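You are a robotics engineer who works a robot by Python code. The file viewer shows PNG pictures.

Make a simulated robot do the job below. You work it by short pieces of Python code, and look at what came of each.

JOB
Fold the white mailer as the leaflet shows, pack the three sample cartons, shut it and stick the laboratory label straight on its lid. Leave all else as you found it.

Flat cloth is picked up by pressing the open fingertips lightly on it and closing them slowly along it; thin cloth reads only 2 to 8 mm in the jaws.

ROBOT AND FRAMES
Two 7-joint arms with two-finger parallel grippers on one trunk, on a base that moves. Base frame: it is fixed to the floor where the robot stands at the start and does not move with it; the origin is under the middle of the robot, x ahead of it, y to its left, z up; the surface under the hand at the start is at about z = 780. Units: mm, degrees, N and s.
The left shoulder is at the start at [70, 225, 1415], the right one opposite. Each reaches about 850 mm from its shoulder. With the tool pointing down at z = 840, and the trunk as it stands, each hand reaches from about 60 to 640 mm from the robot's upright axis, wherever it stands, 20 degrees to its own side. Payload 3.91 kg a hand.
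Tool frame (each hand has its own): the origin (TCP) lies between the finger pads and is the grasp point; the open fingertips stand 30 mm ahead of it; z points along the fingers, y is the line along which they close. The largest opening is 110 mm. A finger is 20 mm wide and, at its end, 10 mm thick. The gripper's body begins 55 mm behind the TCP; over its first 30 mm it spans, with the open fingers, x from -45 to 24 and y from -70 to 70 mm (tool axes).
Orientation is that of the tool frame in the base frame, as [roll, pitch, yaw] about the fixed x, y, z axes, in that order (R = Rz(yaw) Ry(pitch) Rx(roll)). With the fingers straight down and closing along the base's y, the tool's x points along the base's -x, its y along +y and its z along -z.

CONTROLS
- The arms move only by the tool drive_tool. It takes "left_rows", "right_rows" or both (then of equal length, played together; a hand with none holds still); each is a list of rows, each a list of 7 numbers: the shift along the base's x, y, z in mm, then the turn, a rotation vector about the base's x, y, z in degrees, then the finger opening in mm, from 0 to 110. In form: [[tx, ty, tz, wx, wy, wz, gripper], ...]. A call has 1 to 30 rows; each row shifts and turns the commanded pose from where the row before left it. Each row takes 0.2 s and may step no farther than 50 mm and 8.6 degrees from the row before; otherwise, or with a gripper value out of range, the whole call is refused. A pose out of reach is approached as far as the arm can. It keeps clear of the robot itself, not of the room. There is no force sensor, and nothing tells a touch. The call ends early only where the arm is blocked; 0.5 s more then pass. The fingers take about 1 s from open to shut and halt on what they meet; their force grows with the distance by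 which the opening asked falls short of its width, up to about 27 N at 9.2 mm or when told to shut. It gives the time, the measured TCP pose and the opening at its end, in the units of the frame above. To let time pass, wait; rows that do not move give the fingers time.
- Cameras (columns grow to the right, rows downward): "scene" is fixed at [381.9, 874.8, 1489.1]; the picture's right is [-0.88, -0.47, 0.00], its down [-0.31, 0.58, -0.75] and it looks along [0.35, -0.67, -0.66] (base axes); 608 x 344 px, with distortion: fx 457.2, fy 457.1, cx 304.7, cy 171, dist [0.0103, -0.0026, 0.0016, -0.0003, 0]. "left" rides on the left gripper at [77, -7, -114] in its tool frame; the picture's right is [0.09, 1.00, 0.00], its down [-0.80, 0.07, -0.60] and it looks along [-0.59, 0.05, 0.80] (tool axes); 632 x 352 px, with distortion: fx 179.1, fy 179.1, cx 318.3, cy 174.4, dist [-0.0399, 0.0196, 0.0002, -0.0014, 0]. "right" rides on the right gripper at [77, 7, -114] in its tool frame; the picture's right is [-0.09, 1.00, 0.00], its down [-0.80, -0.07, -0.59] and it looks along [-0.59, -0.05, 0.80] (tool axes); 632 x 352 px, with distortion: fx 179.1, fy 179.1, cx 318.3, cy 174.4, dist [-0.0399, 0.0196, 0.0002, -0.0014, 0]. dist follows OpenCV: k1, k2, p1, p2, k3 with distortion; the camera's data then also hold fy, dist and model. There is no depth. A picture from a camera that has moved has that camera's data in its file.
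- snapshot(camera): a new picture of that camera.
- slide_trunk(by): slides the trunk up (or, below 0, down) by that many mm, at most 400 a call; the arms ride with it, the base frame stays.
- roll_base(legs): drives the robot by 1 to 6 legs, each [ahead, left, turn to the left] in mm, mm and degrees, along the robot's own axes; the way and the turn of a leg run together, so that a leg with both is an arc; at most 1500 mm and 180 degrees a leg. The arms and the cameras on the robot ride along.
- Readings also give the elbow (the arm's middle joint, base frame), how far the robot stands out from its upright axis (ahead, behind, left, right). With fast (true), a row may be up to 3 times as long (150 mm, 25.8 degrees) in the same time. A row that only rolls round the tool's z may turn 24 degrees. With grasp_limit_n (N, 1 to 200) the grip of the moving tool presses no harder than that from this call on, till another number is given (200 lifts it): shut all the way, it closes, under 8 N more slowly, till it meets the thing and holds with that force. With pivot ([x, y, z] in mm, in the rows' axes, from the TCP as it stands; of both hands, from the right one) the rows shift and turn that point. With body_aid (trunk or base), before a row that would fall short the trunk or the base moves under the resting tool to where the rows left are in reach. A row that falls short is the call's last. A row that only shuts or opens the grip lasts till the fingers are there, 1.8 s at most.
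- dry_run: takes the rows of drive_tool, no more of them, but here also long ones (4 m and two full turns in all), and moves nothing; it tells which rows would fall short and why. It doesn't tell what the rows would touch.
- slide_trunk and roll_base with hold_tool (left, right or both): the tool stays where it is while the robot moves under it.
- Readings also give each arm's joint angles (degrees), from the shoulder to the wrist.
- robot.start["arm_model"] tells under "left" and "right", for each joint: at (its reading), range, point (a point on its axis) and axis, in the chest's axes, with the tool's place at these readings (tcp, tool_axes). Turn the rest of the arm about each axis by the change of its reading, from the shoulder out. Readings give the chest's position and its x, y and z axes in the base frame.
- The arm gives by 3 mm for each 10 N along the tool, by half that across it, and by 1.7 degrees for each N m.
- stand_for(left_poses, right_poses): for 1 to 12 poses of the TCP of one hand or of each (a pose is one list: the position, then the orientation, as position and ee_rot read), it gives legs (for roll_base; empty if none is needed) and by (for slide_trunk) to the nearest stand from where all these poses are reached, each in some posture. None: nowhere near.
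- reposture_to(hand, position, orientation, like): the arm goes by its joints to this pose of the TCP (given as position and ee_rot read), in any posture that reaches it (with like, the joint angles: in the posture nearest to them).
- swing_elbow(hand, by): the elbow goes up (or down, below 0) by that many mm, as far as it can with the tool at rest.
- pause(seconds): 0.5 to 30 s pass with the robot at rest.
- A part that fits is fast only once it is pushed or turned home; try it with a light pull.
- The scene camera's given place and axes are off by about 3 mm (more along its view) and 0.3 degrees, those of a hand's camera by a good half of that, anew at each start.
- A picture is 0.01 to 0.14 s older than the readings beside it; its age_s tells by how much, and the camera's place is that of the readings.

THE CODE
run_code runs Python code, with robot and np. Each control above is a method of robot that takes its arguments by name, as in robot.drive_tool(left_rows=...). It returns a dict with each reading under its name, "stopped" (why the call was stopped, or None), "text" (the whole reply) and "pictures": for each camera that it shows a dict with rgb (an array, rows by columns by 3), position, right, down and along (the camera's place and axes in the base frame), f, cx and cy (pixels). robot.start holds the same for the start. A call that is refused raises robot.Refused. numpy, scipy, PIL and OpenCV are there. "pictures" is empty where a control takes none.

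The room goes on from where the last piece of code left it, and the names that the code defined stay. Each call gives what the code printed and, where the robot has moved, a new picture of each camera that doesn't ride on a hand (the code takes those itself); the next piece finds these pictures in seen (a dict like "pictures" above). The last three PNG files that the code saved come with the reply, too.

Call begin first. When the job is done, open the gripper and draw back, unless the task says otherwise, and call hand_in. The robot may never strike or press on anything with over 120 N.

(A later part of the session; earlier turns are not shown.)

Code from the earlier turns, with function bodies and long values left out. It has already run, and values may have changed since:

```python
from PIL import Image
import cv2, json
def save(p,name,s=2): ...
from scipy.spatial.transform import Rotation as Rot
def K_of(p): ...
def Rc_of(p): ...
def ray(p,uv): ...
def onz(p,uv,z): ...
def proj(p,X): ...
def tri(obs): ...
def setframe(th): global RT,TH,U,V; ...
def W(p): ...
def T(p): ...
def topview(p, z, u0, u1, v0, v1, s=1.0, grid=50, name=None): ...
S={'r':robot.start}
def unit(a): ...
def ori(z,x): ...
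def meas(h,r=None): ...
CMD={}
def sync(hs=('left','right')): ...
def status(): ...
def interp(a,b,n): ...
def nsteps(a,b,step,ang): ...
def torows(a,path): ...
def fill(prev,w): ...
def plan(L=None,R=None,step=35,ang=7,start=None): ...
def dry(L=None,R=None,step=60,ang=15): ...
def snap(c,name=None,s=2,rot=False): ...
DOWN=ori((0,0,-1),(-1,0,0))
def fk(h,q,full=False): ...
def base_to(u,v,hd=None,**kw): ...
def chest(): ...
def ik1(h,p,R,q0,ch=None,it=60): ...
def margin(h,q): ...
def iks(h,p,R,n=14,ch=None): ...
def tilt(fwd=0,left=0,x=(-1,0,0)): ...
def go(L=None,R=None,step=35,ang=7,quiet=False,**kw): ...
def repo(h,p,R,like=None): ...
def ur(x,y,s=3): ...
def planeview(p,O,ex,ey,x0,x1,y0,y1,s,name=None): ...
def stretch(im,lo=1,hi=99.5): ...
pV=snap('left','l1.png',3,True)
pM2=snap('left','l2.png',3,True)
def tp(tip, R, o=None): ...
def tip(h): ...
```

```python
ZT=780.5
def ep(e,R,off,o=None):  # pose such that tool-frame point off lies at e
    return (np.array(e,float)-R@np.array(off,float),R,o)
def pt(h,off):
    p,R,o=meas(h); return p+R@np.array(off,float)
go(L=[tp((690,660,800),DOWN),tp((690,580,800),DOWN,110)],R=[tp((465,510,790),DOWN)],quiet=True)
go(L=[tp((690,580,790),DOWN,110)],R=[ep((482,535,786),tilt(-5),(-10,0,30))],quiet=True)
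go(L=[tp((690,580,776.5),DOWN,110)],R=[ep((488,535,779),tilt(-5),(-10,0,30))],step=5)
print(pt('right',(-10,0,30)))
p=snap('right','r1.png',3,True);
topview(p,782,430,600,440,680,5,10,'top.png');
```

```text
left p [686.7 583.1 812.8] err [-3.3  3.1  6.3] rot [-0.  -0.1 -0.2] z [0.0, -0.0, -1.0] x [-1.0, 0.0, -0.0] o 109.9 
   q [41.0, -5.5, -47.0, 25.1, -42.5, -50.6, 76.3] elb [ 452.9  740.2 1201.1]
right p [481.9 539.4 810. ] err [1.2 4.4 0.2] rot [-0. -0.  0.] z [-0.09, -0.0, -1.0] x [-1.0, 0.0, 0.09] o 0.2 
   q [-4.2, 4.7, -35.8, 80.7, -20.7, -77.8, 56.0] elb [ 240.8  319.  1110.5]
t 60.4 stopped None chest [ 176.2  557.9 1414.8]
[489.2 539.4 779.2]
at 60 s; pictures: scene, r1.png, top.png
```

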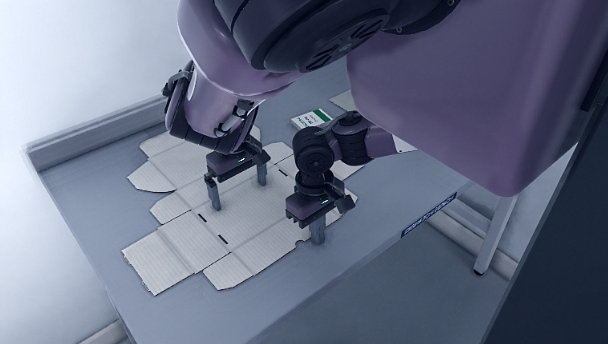

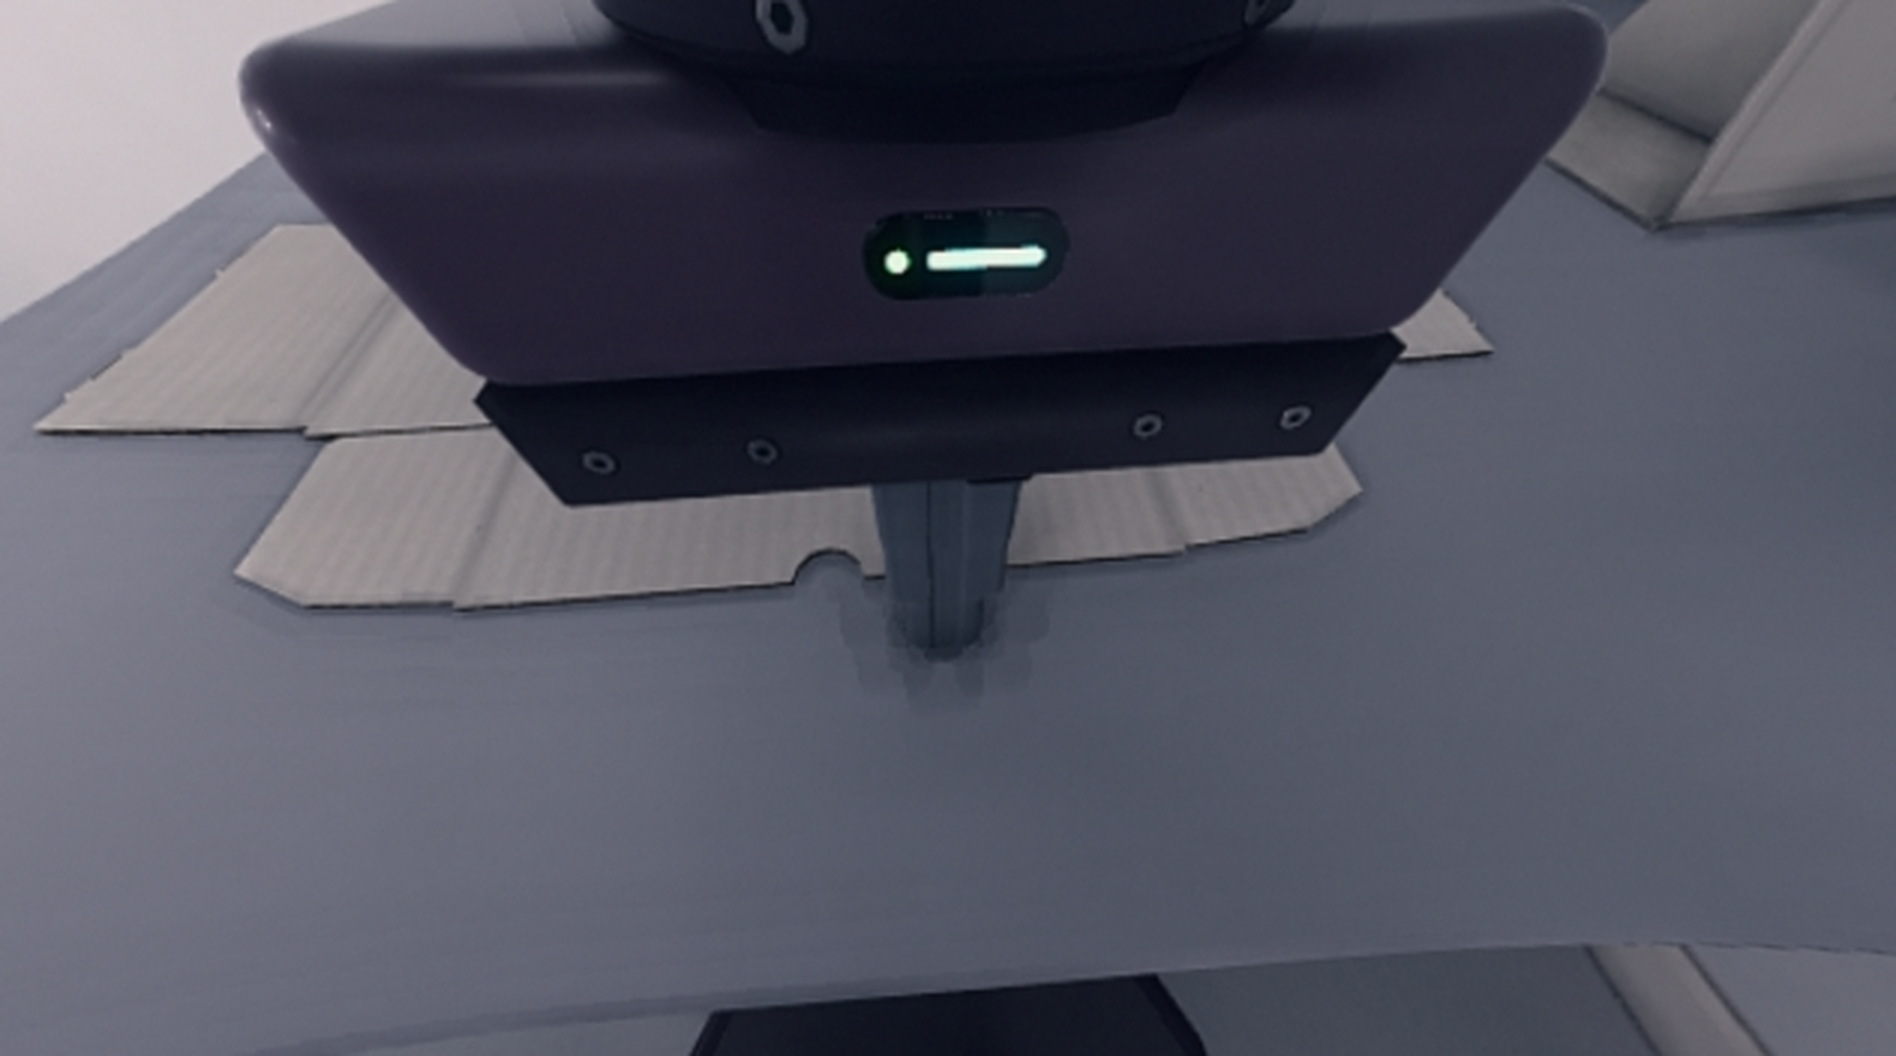

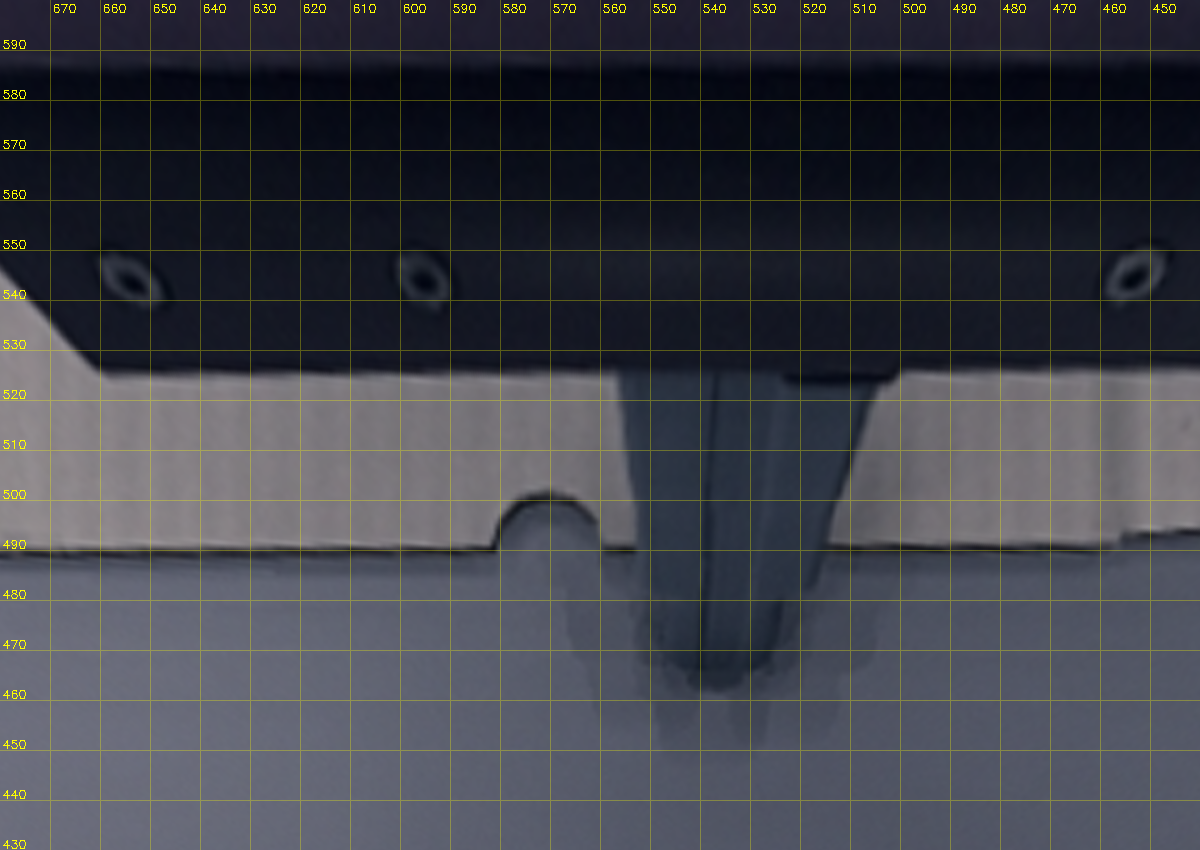

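```python
def rel(h,d,R=None,o=None): return (CMD[h][0]+np.array(d,float),R,o)
FE=(-10,0,30)
for k in range(4):
    go(R=[rel('right',(2,0,-0.2))],quiet=True); print(CMD['right'][0]+CMD['right'][1]@FE,pt('right',FE),tip('left'))
p=snap('right');
topview(p,782,430,600,440,680,5,10,'top.png');
```

```text
[490.  535.  778.8] [490.2 536.5 780.6] [686.9 583.2 782.8]
[492.  535.  778.6] [493.1 537.4 779.9] [686.9 583.2 782.8]
[494.  535.  778.4] [493.6 537.1 779.5] [688.3 581.2 782.2]
[496.  535.  778.2] [494.1 537.1 779.5] [688.6 581.1 782.3]
at 62 s; pictures: scene, top.png
```

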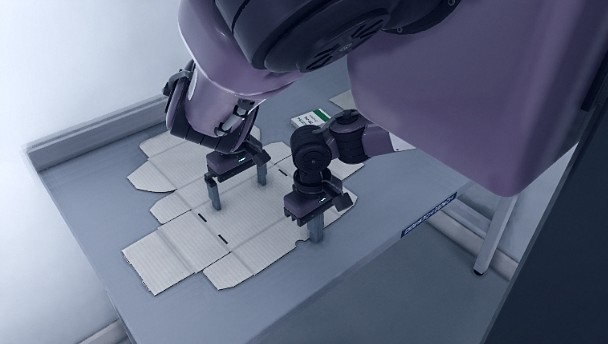

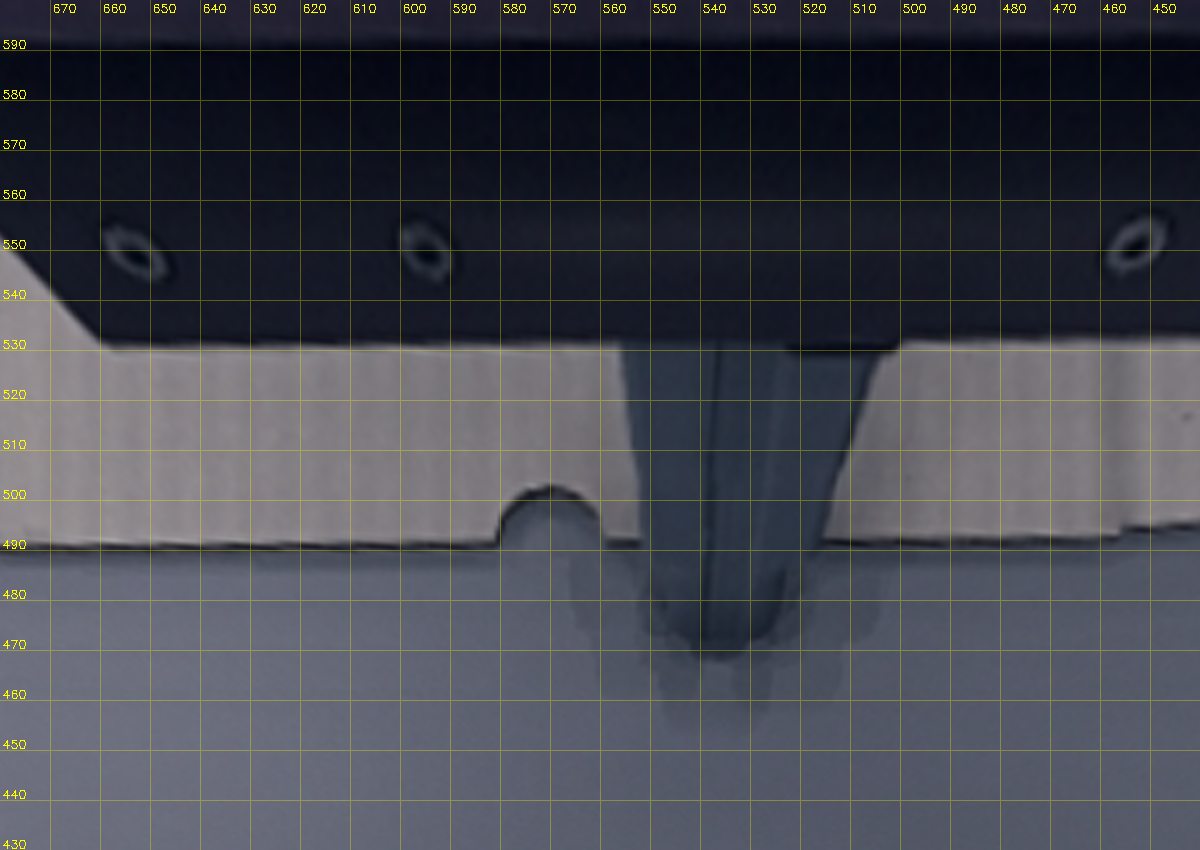

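```python
def arcF(a,r,v=535,uc=571.5,z0=779.0): 
    a=np.radians(a); return (uc-r*np.cos(a),v,z0+r*np.sin(a))
go(R=[ep(arcF(a,74.5),tilt(-5+a*0.6),FE) for a in (1,3,5,7,9,11,13,15)],step=5)
print(pt('right',FE))
p=snap('right','r1.png',2,True);
```

```text
left p [689.5 580.1 812.4] err [-0.5  0.1  5.9] rot [-0.1 -0.2 -0.2] z [0.0, -0.0, -1.0] x [-1.0, 0.0, -0.0] o 109.7 
   q [41.0, -5.5, -47.1, 25.4, -42.2, -50.5, 76.4] elb [ 449.1  736.9 1198.2]
right p [488.4 538.5 829.3] err [0.9 3.5 1.8] rot [-0.   0.3  0.4] z [0.06, 0.0, -1.0] x [-1.0, -0.01, -0.06] o 0.2 
   q [-2.2, 12.7, -46.2, 88.1, -16.5, -74.1, 62.8] elb [ 245.   282.3 1119.8]
t 65.0 stopped None chest [ 176.7  557.4 1414.8]
[500.3 538.6 800. ]
at 65 s; pictures: scene, r1.png
```

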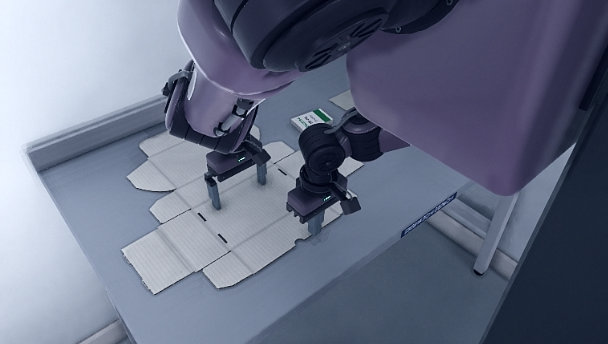

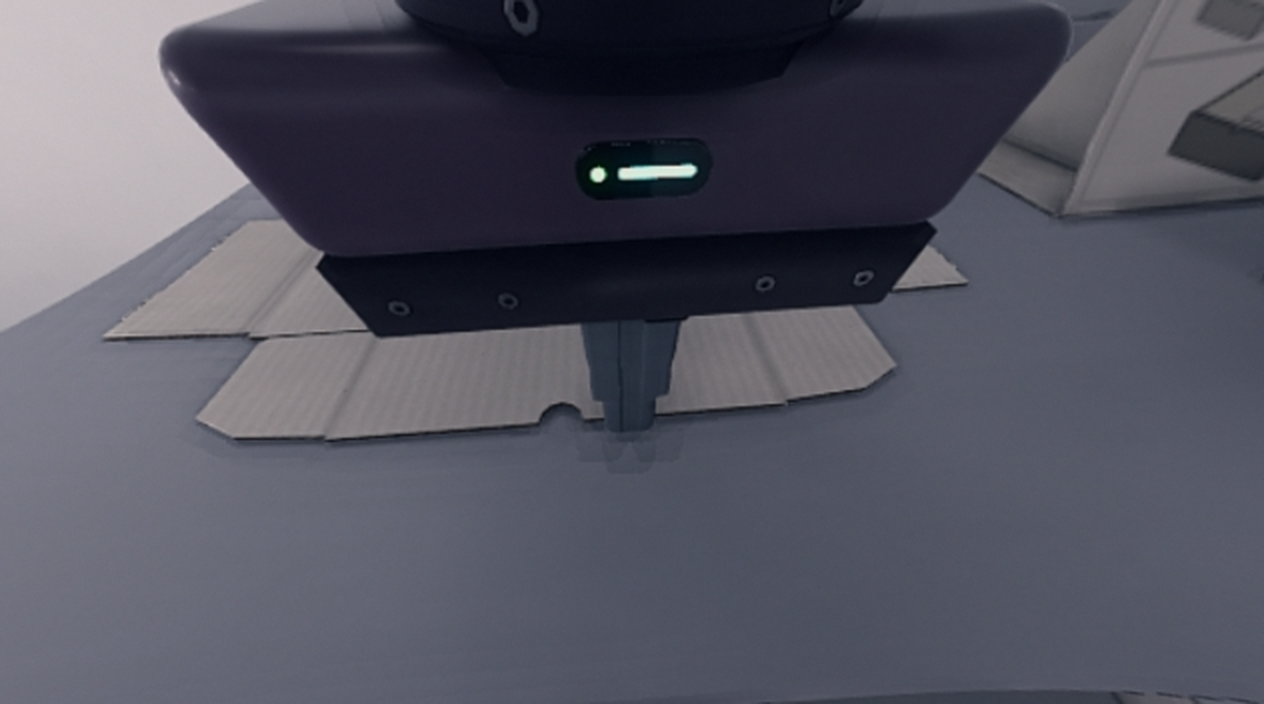

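```python
def yawR(deg,R=DOWN): return Rot.from_euler('z',deg,degrees=True).as_matrix()@R
def rotv(axis,deg,R): return Rot.from_rotvec(unit(axis)*np.radians(deg)).as_matrix()@R
go(L=[rel('left',(0,0,25))],R=[rel('right',(-30,-40,40),DOWN)])
go(L=[tp((700,590,810),yawR(-90)),tp((703,575,800),yawR(-179))],R=[tp((500,450,830),yawR(90),100)])
```

```text
left p [686.5 579.4 831.6] err [-3.5 -0.6  0.1] rot [-0.1 -0.2 -0.3] z [0.0, -0.0, -1.0] x [-1.0, 0.01, -0.0] o 109.9 
   q [39.2, -2.4, -46.0, 34.1, -48.0, -54.6, 81.9] elb [ 442.2  754.6 1191.5]
right p [457.9 497.3 869. ] err [0.4 2.3 1.5] rot [0.2 0.1 0.3] z [-0.0, 0.0, -1.0] x [-1.0, -0.01, 0.0] o 0.2 
   q [-14.5, 13.7, -33.2, 102.5, -24.2, -82.0, 59.1] elb [ 186.2  272.4 1126.9]
t 66.6 stopped None chest [ 179.7  558.  1415.7]
left p [702.1 573.4 831.3] err [-0.9 -1.6  1.3] rot [-0.1  0.3 -0.5] z [-0.01, -0.0, -1.0] x [1.0, 0.01, -0.01] o 109.9 
   q [50.2, -9.8, -60.7, 14.6, -51.6, -37.8, -89.4] elb [ 476.7  712.7 1233.8]
right p [501.  453.1 861.9] err [1.  3.1 1.9] rot [0.1 0.3 0.3] z [-0.01, 0.0, -1.0] x [0.01, -1.0, -0.0] o 99.8 
   q [0.6, 18.7, -31.2, 92.7, -68.0, -72.3, 9.1] elb [ 263.2  249.1 1125.7]
t 73.1 stopped None chest [ 179.8  556.7 1414.3]
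at 73 s; pictures: scene
```

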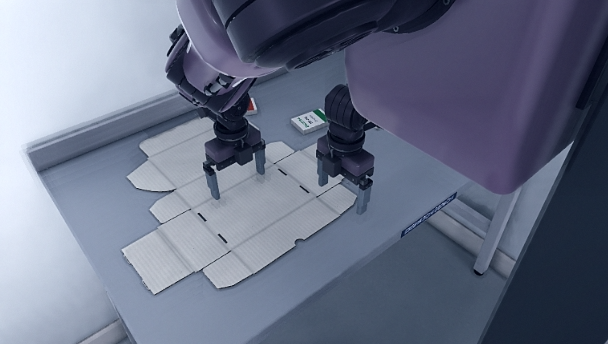

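```python
def trunk(by,hold='both'):
    kw={'hold_tool':hold} if hold else {}
    r=robot.slide_trunk(by=by,**kw); S['r']=r; sync(); status(); return r
trunk(-50)
RF=rotv((0,1,0),-2.5,yawR(90))
go(L=[tp((703,575,790),yawR(-179))],R=[ep((487,535,795),RF,(0,50,30),100)],quiet=True)
go(L=[tp((703,575,777),yawR(-179))],R=[ep((487,535,780),RF,(0,50,30),100)],step=5)
print(pt('right',(0,50,30)))
p=snap('right','r1.png',3,True);
```

```text
left p [700.5 575.1 830.6] err [0. 0. 0.] rot [0. 0. 0.] z [-0.01, -0.0, -1.0] x [1.0, 0.01, -0.01] o 109.9 
   q [50.0, -1.3, -61.3, 34.5, -64.9, -42.5, -74.1] elb [ 478.3  758.5 1181.1]
right p [501.5 453.3 861.8] err [0. 0. 0.] rot [0. 0. 0.] z [-0.0, 0.0, -1.0] x [0.01, -1.0, -0.0] o 99.8 
   q [-9.4, -2.0, -6.9, 99.4, -83.2, -92.9, -0.7] elb [ 215.2  344.7 1066.7]
t 74.9 stopped None chest [ 180.1  557.6 1365.6]
left p [704.1 574.5 812.7] err [ 1.1 -0.5  5.7] rot [-0.   0.1 -0.1] z [-0.0, -0.0, -1.0] x [1.0, 0.02, -0.0] o 109.6 
   q [50.7, -4.8, -62.1, 26.3, -59.6, -40.3, -79.4] elb [ 484.   740.9 1183.7]
right p [534.2 534.8 811.8] err [-1.4 -0.2 -0.4] rot [-0.1  0.1 -0.5] z [0.04, -0.0, -1.0] x [-0.01, -1.0, 0.0] o 100.1 
   q [8.1, 9.8, -39.9, 83.5, -53.4, -76.2, 2.6] elb [ 300.2  296.7 1070.8]
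t 77.7 stopped None chest [ 177.   558.8 1364.2]
[485.5 535.1 779.7]
at 78 s; pictures: scene, r1.png
```

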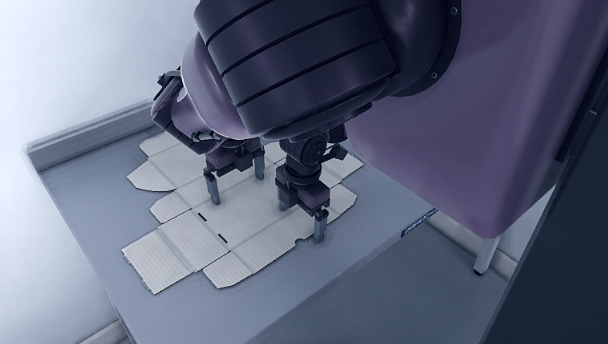

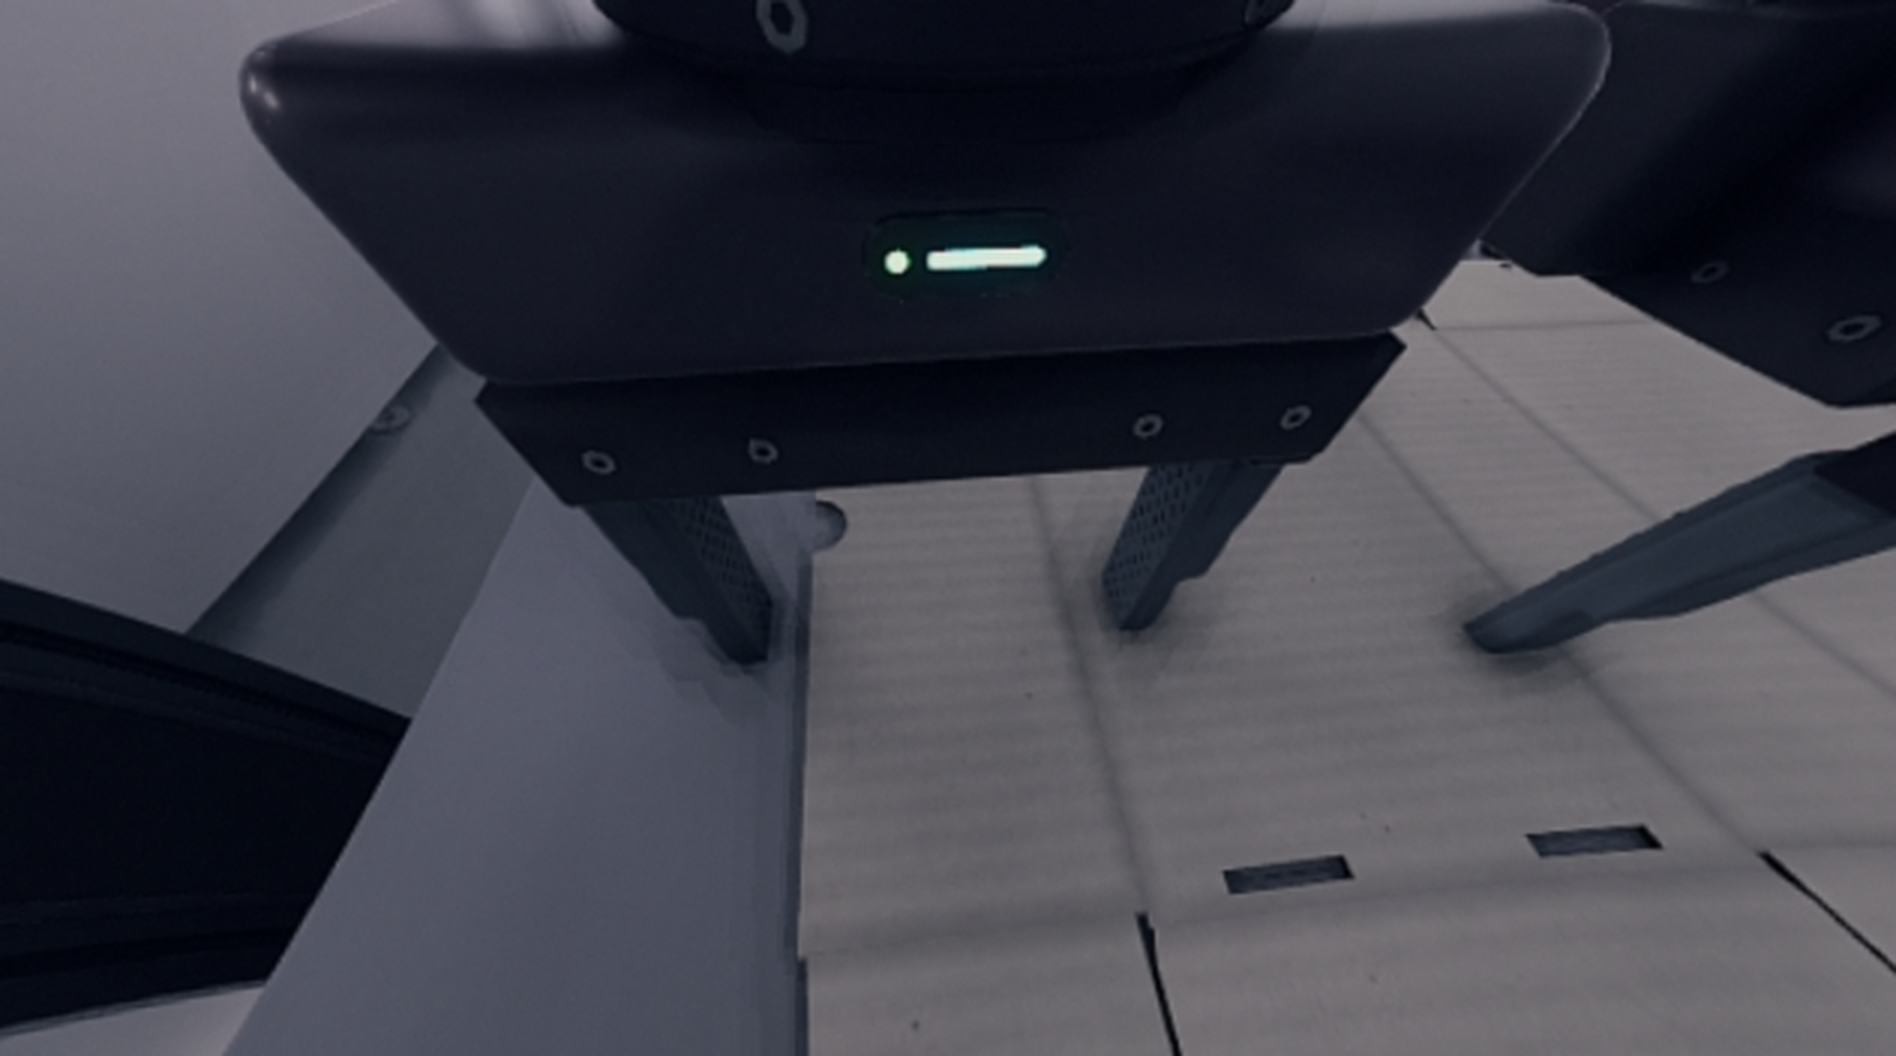

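```python
go(R=[rel('right',(3,0,-0.8))],quiet=True); print(pt('right',(0,50,30)))
r=go(R=[rel('right',(0,0,0),None,60)],grasp_limit_n=4)
o=meas('right')[2]; print(pt('right',(0,o/2,30)))
print(r['text'])
p=snap('right','r1.png',2,True);
```

```text
[486. 535. 781.]
left p [704.1 574.5 812.7] err [ 1.1 -0.5  5.7] rot [-0.   0.1 -0.1] z [-0.0, -0.0, -1.0] x [1.0, 0.02, -0.0] o 109.6 
   q [50.8, -5.0, -62.1, 25.9, -59.5, -40.2, -79.6] elb [ 479.4  737.9 1184.2]
right p [535.3 535.  812.3] err [-3.3 -0.   0.9] rot [-0.2  0.8 -0.3] z [0.03, -0.0, -1.0] x [-0.01, -1.0, 0.0] o 100.6 
   q [8.4, 8.9, -38.8, 82.3, -54.5, -76.6, 2.1] elb [ 302.9  298.3 1072.2]
t 83.5 stopped None chest [ 175.5  558.5 1363.9]
[485.9 535.1 780.8]
time_s: 83.5
left_position: [863.2, 284.0, 812.7]
left_ee_rot: [180.0, 0.1, -20.1]
left_opening: 109.6
left_joint angles: [50.8, -5.0, -62.1, 25.9, -59.5, -40.2, -79.6]
left_elbow: [712.0, 517.1, 1184.2]
right_position: [691.5, 307.6, 812.3]
right_ee_rot: [-178.3, -0.2, -111.3]
right_opening: 100.6
right_joint angles: [8.4, 8.9, -38.8, 82.3, -54.5, -76.6, 2.1]
right_elbow: [389.7, 169.9, 1072.2]
right joints allow a turn about the tool's z of: [220.0, -260.0]
trunk travel left (down, up): [-860.0, 80.0]
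robot x, y, heading: [363.0, 456.4, -20.9]
stands out: [633.0, 265.0, 285.0, 333.0]
chest position: [364.0, 458.5, 1363.9]
chest axes: [[0.9329, -0.3602, -0.0008], [0.3602, 0.9329, 0.0], [0.0007, -0.0003, 1.0]]
at 84 s; pictures: scene, r1.png
```

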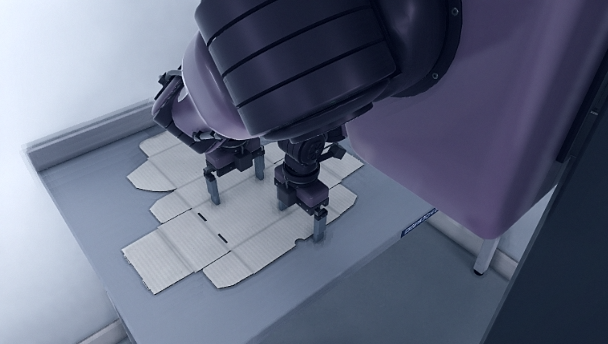

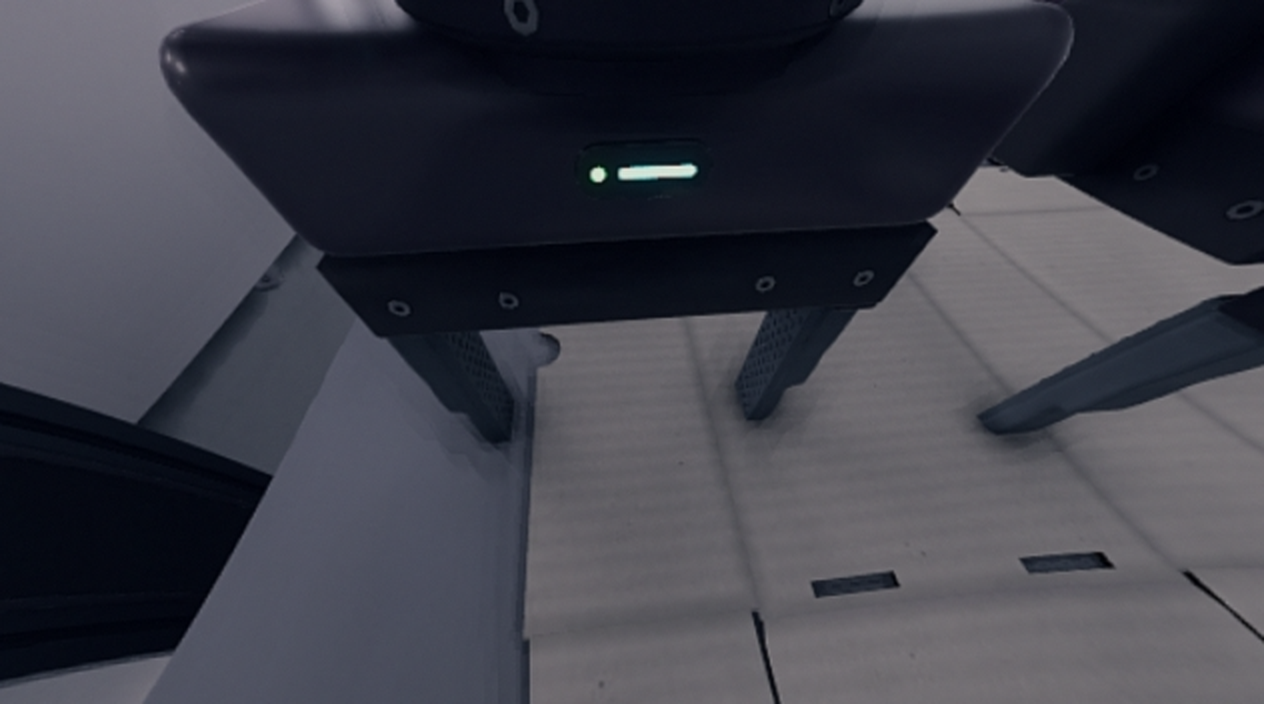

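```python
for k in range(4):
    go(R=[rel('right',(0,0,0.5)),rel('right',(0,0,0.5)),rel('right',(0,0,0.5))],quiet=True)
    o=meas('right')[2]; print(o,pt('right',(0,o/2,30)),CMD['right'][0]+CMD['right'][1]@np.array((0,o/2,30)))
    if o<96: break
p=snap('right','r1.png',2,True);
```

```text
96.3 [488.7 535.3 780.9] [491.8 535.  779.8]
77.3 [497.2 535.6 781.1] [501.3 535.  780.7]
at 90 s; pictures: scene, r1.png
```

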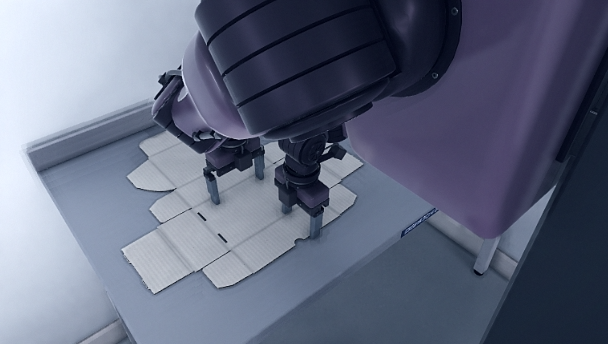

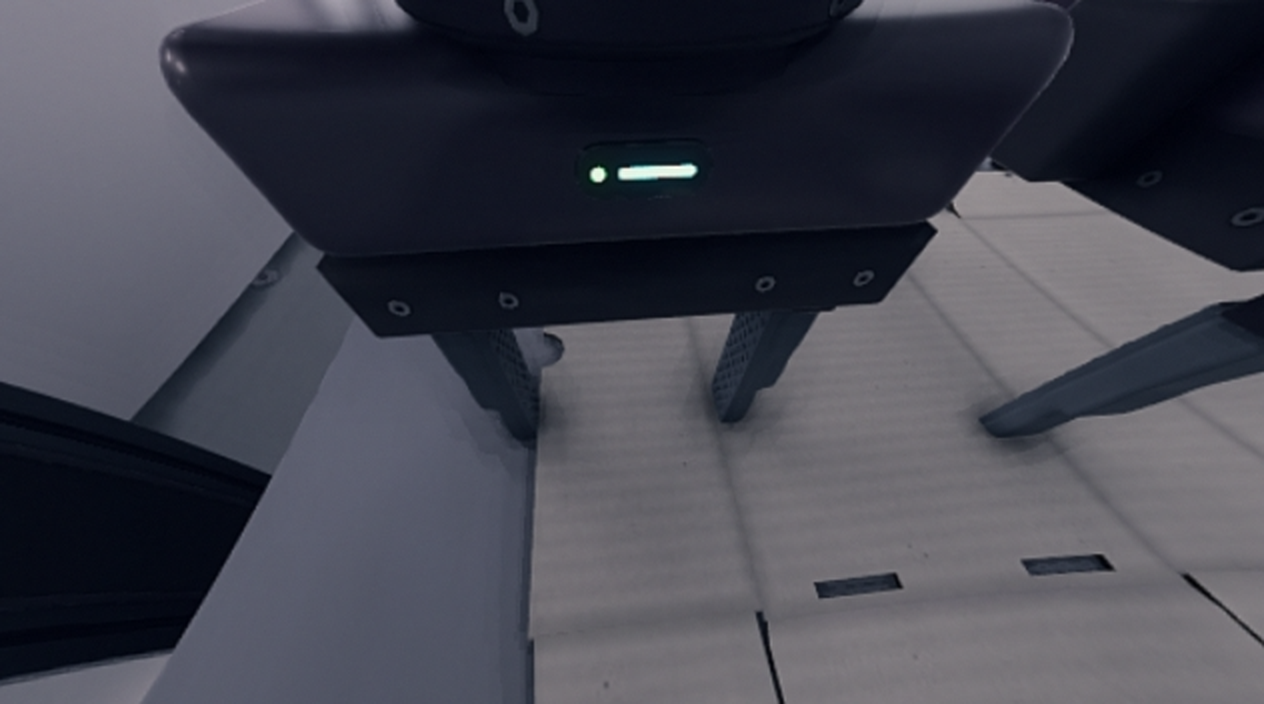

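```python
go(R=[rel('right',(0.5,0,4))],step=0.7,quiet=True)
o=meas('right')[2]; print(o,pt('right',(0,o/2,30)))
go(R=[rel('right',(1,0,10))],step=1.5,quiet=True)
o=meas('right')[2]; print(o,pt('right',(0,o/2,30)))
p=snap('right','r1.png',2,True);
```

```text
77.2 [497.4 535.5 782.6]
77.3 [500.3 533.9 792.8]
at 96 s; pictures: scene, r1.png
```

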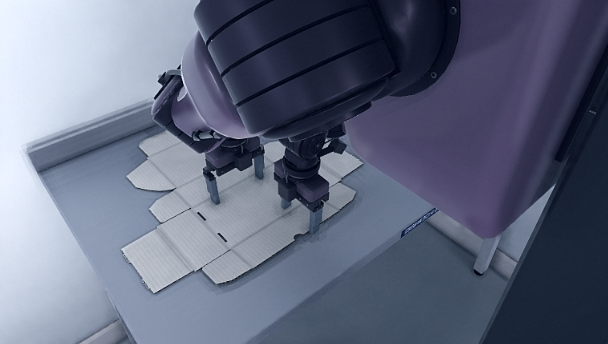

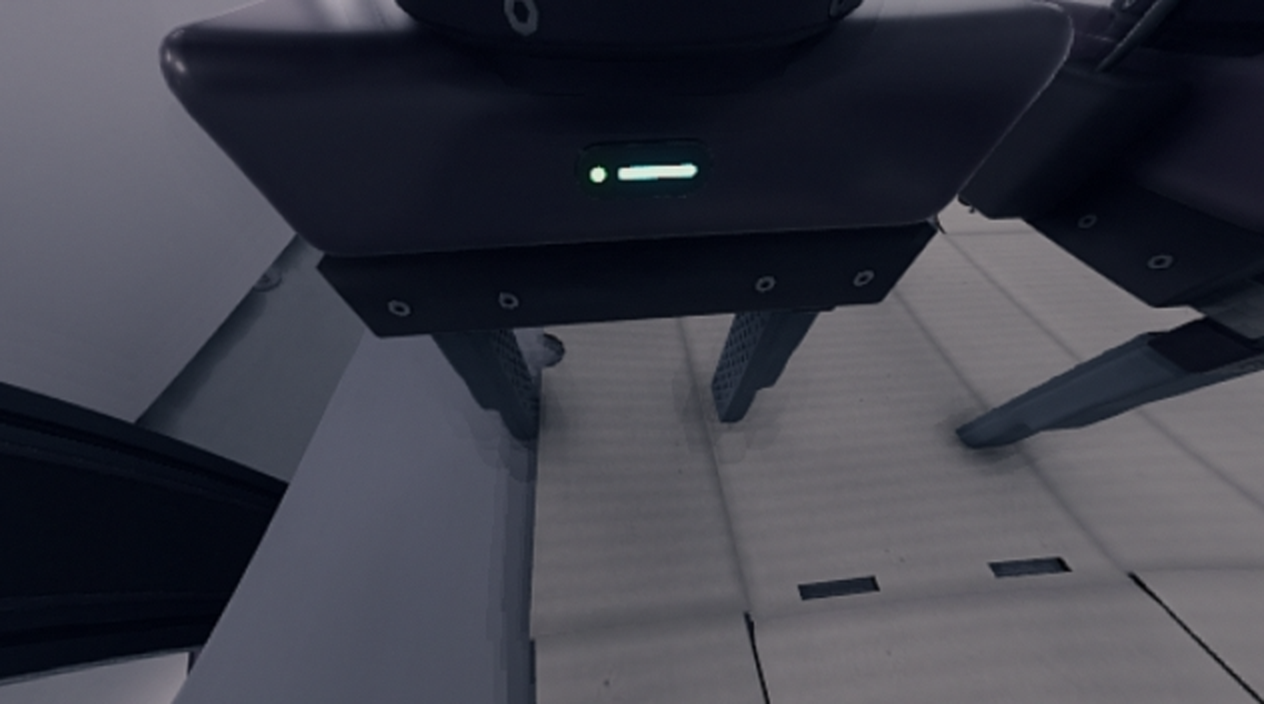

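```python
PAD=(0,38.6,30)
def RFa(al): return rotv((0,1,0),-al,yawR(90))
go(R=[ep(arcF(a,r,535,574,781),RFa(al),PAD) for a,r,al in ((15,72.5,5),(20,72,9),(25,71.5,14),(30,71,19),(35,70,24))],step=3,ang=2.5)
o=meas('right')[2]; print(o,pt('right',(0,o/2,30)))
p=snap('right','r1.png',2,True);
```

```text
left p [708.2 574.  813.7] err [ 5.2 -1.   6.7] rot [ 0.  -0.5  0.1] z [0.01, 0.0, -1.0] x [1.0, 0.02, 0.01] o 109.7 
   q [50.8, -4.8, -62.2, 26.2, -59.1, -40.2, -79.5] elb [ 485.4  740.2 1184.2]
right p [535.3 534.6 861.3] err [-4.5 -0.4 -3. ] rot [-0.2  0.6 -0.4] z [0.4, -0.01, -0.92] x [-0.01, -1.0, 0.0] o 77.5 
   q [22.9, 28.6, -74.0, 103.0, -26.2, -73.9, 11.3] elb [ 351.9  206.  1114.9]
t 101.1 stopped None chest [ 177.4  557.6 1364.1]
77.5 [511.6 534.6 818.4]
at 102 s; pictures: scene, r1.png
```

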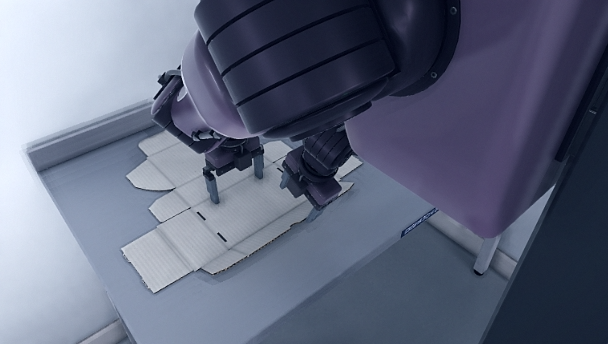

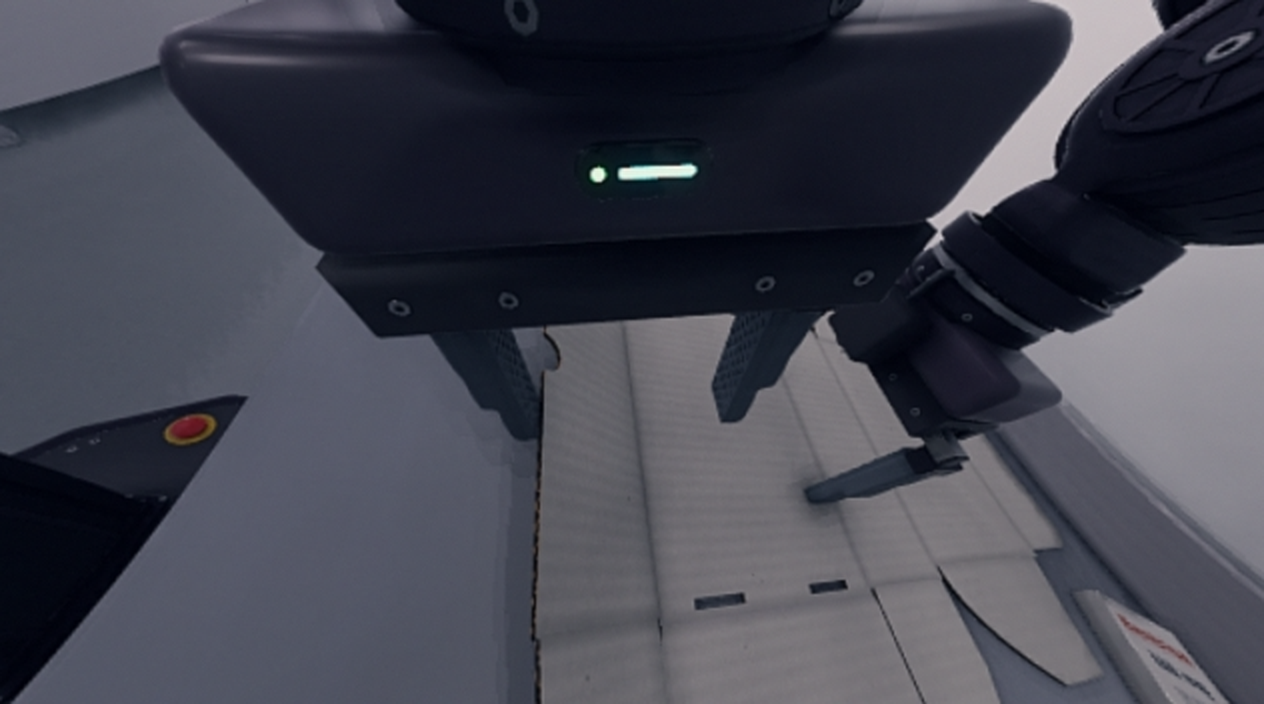

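```python
go(R=[ep(arcF(a,r,535,575,781),RFa(al),PAD) for a,r,al in ((42,71,26),(50,70,28),(57,68,28))],step=4,ang=2.5,quiet=True)
o=meas('right')[2]; print(o,pt('right',(0,o/2,30)))
p=snap('right','r0.png',2,True);
PAD=(0,30,30)
go(R=[ep(arcF(a,r,535,575,781),RFa(al),PAD) for a,r,al in ((65,62,26),(75,58,22),(85,56,18))],step=5,ang=2.5)
o=meas('right')[2]; print(o,pt('right',(0,o/2,30)))
p=snap('right','r1.png',2,True);
```

```text
77.0 [534.5 535.5 835.4]
left p [708.2 574.  813.7] err [ 5.2 -1.   6.7] rot [ 0.  -0.5  0.2] z [0.01, 0.0, -1.0] x [1.0, 0.02, 0.01] o 109.7 
   q [50.8, -4.7, -62.2, 26.5, -59.2, -40.3, -79.4] elb [ 482.   739.9 1182.4]
right p [585.8 533.8 873.1] err [-3.6 -1.2 -1.5] rot [-0.1  0.5 -0.4] z [0.3, -0.0, -0.95] x [-0.01, -1.0, 0.0] o 73.4 
   q [15.7, 18.4, -50.6, 95.0, -43.5, -75.7, 5.1] elb [ 334.4  254.9 1090.1]
t 108.9 stopped None chest [ 177.   557.8 1364.1]
73.4 [559.8 533.9 833.5]
at 109 s; pictures: scene, r0.png, r1.png
```

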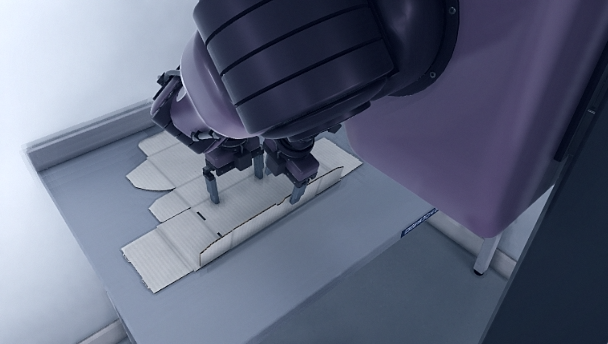

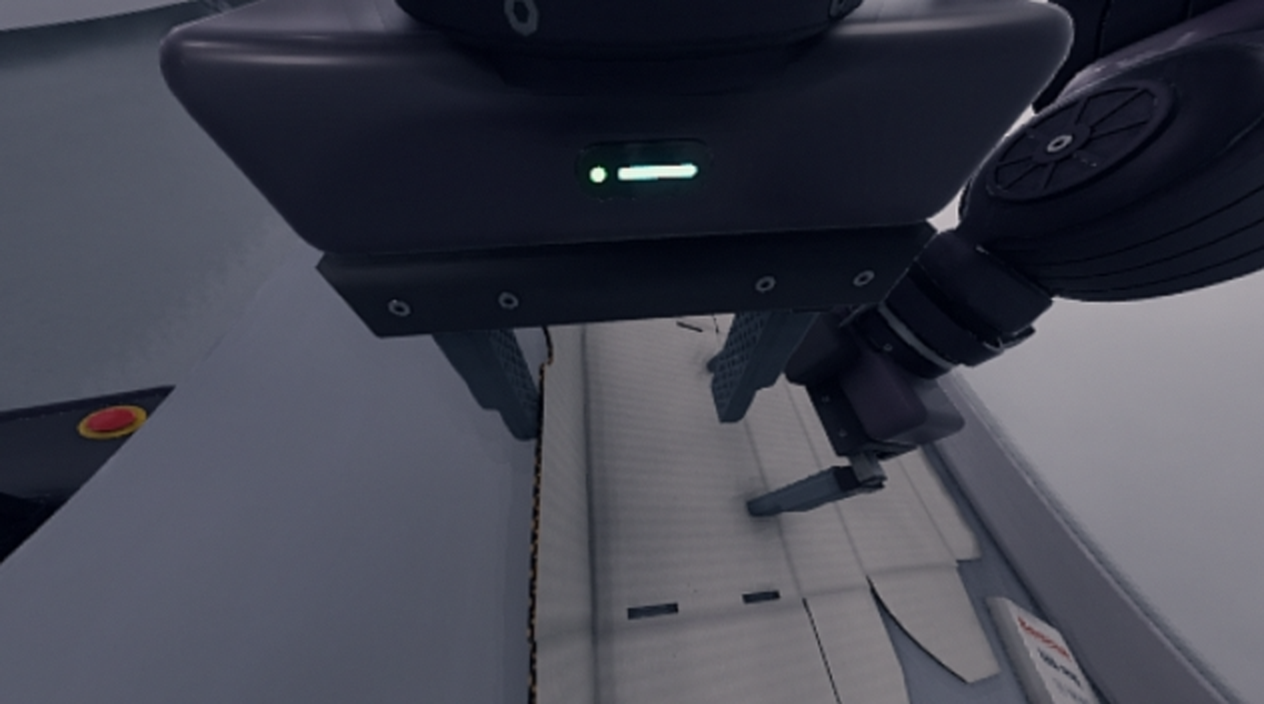

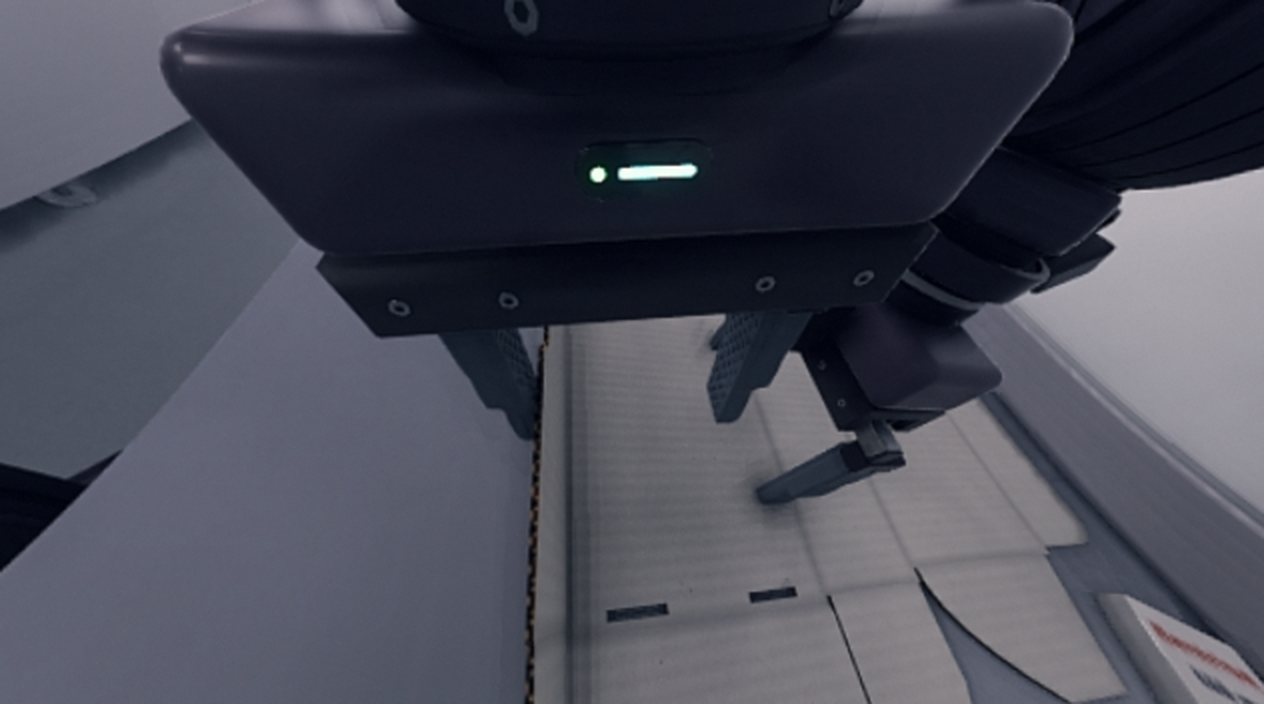

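```python
def zoom(p,x0,y0,x1,y1,s,name,lines=None,rot=False):
    im=cv2.resize(p['rgb'][y0:y1,x0:x1],None,fx=s,fy=s,interpolation=cv2.INTER_CUBIC)
    im=np.ascontiguousarray(stretch(im,0.5,99.8))
    for L in (lines or []):
        L=np.array(L,float); L=np.concatenate([np.linspace(a,b,8) for a,b in zip(L[:-1],L[1:])])
        uv=(proj(p,L@RT.T)-[x0,y0]+0.5)*s-0.5
        for a,b in zip(uv[:-1],uv[1:]):
            if np.abs(a).max()<8000 and np.abs(b).max()<8000: cv2.line(im,tuple(np.round(a).astype(int).tolist()),tuple(np.round(b).astype(int).tolist()),(255,0,0),1,cv2.LINE_AA)
    if rot: im=im[::-1,::-1]
    Image.fromarray(im).save(name)
ps=snap('scene')
zoom(ps,100,100,400,310,5,'s.png',[[(572,455,782),(572,686,782),(720,686,782),(720,455,782),(572,455,782)]])
```

```text
at 111 s; pictures: s.png
```

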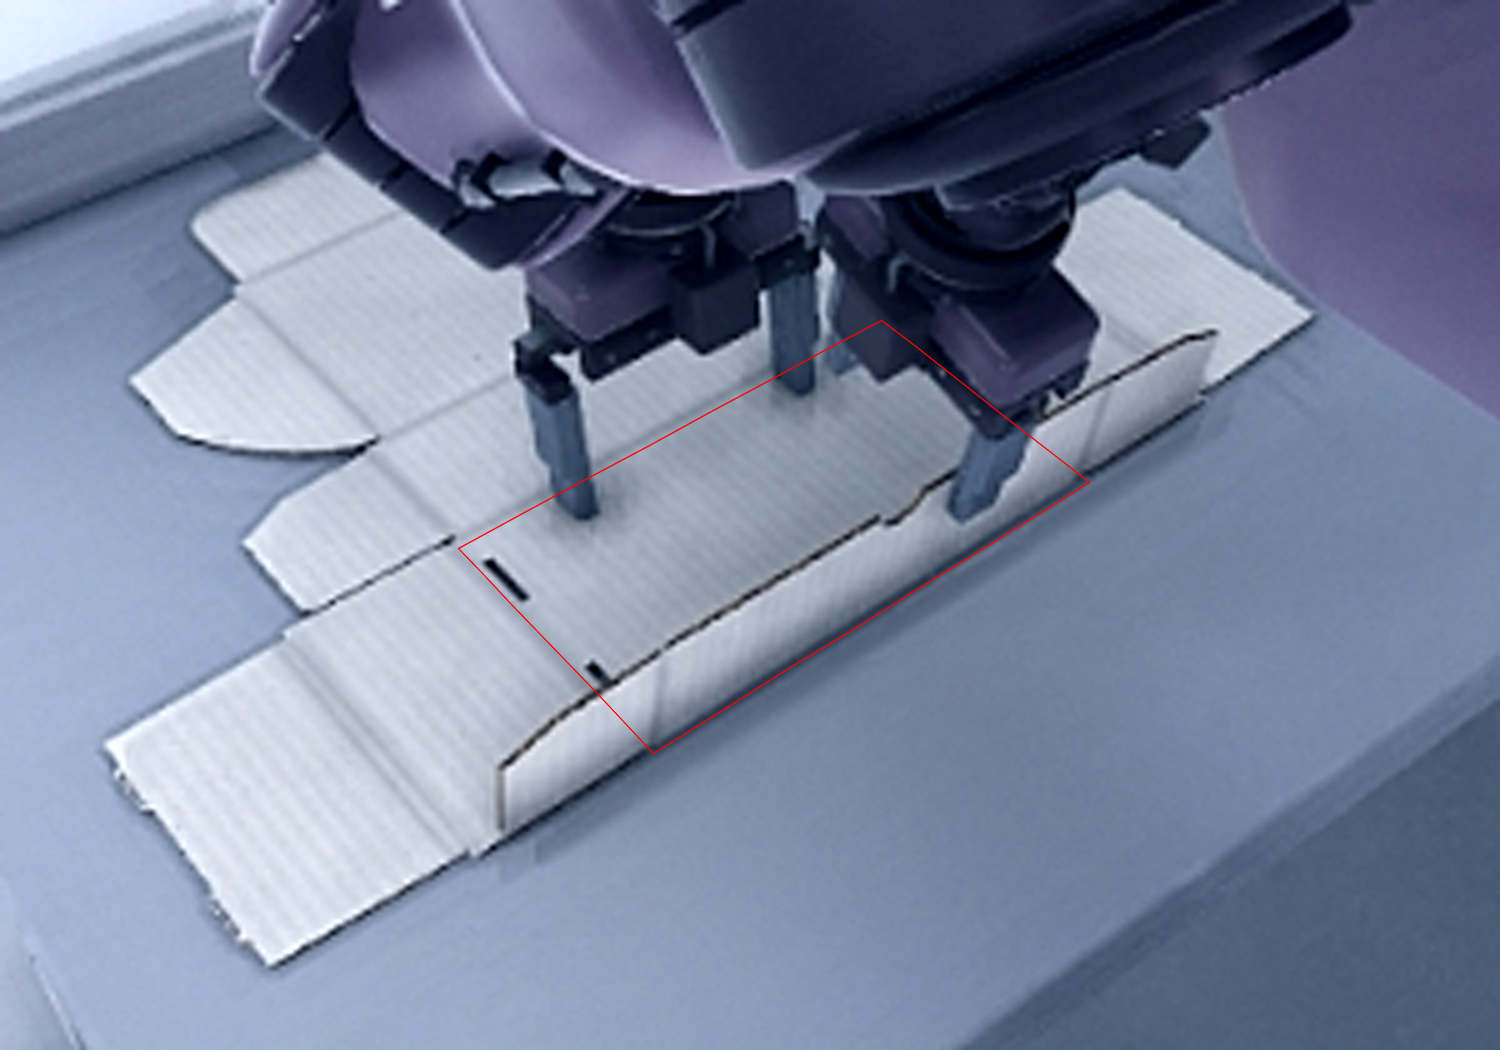

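```python
go(R=[ep((490,535,850),RFa(18),PAD,100),ep((480,535,880),RFa(18),PAD,100)],step=10,grasp_limit_n=200)
robot.pause(seconds=1.0)
def wallF(a,uc=575.5,r=77,v0=459,v1=683):
    a=np.radians(a); e=(uc-r*np.cos(a),782+r*np.sin(a)); return [(uc,v0,782),(e[0],v0,e[1]),(e[0],v1,e[1]),(uc,v1,782)]
ps=snap('scene')
zoom(ps,100,100,400,310,5,'s.png',[wallF(a) for a in (30,60,90)])
p=snap('right','r1.png',2,True);
```

```text
left p [708.2 573.9 813.7] err [ 5.2 -1.1  6.7] rot [ 0.  -0.4  0.2] z [0.01, 0.0, -1.0] x [1.0, 0.02, 0.01] o 109.7 
   q [50.8, -4.7, -62.2, 26.5, -59.2, -40.3, -79.3] elb [ 482.   739.9 1182.4]
right p [499.1 533.8 918.5] err [-0.1 -1.2  0.7] rot [-0.1  0.  -0.4] z [0.31, -0.0, -0.95] x [-0.01, -1.0, 0.0] o 100.2 
   q [3.0, 21.8, -49.7, 114.2, -43.8, -87.5, 7.0] elb [ 272.5  234.4 1083.2]
t 116.4 stopped None chest [ 177.1  557.6 1364.1]
at 117 s; pictures: scene, s.png, r1.png
```

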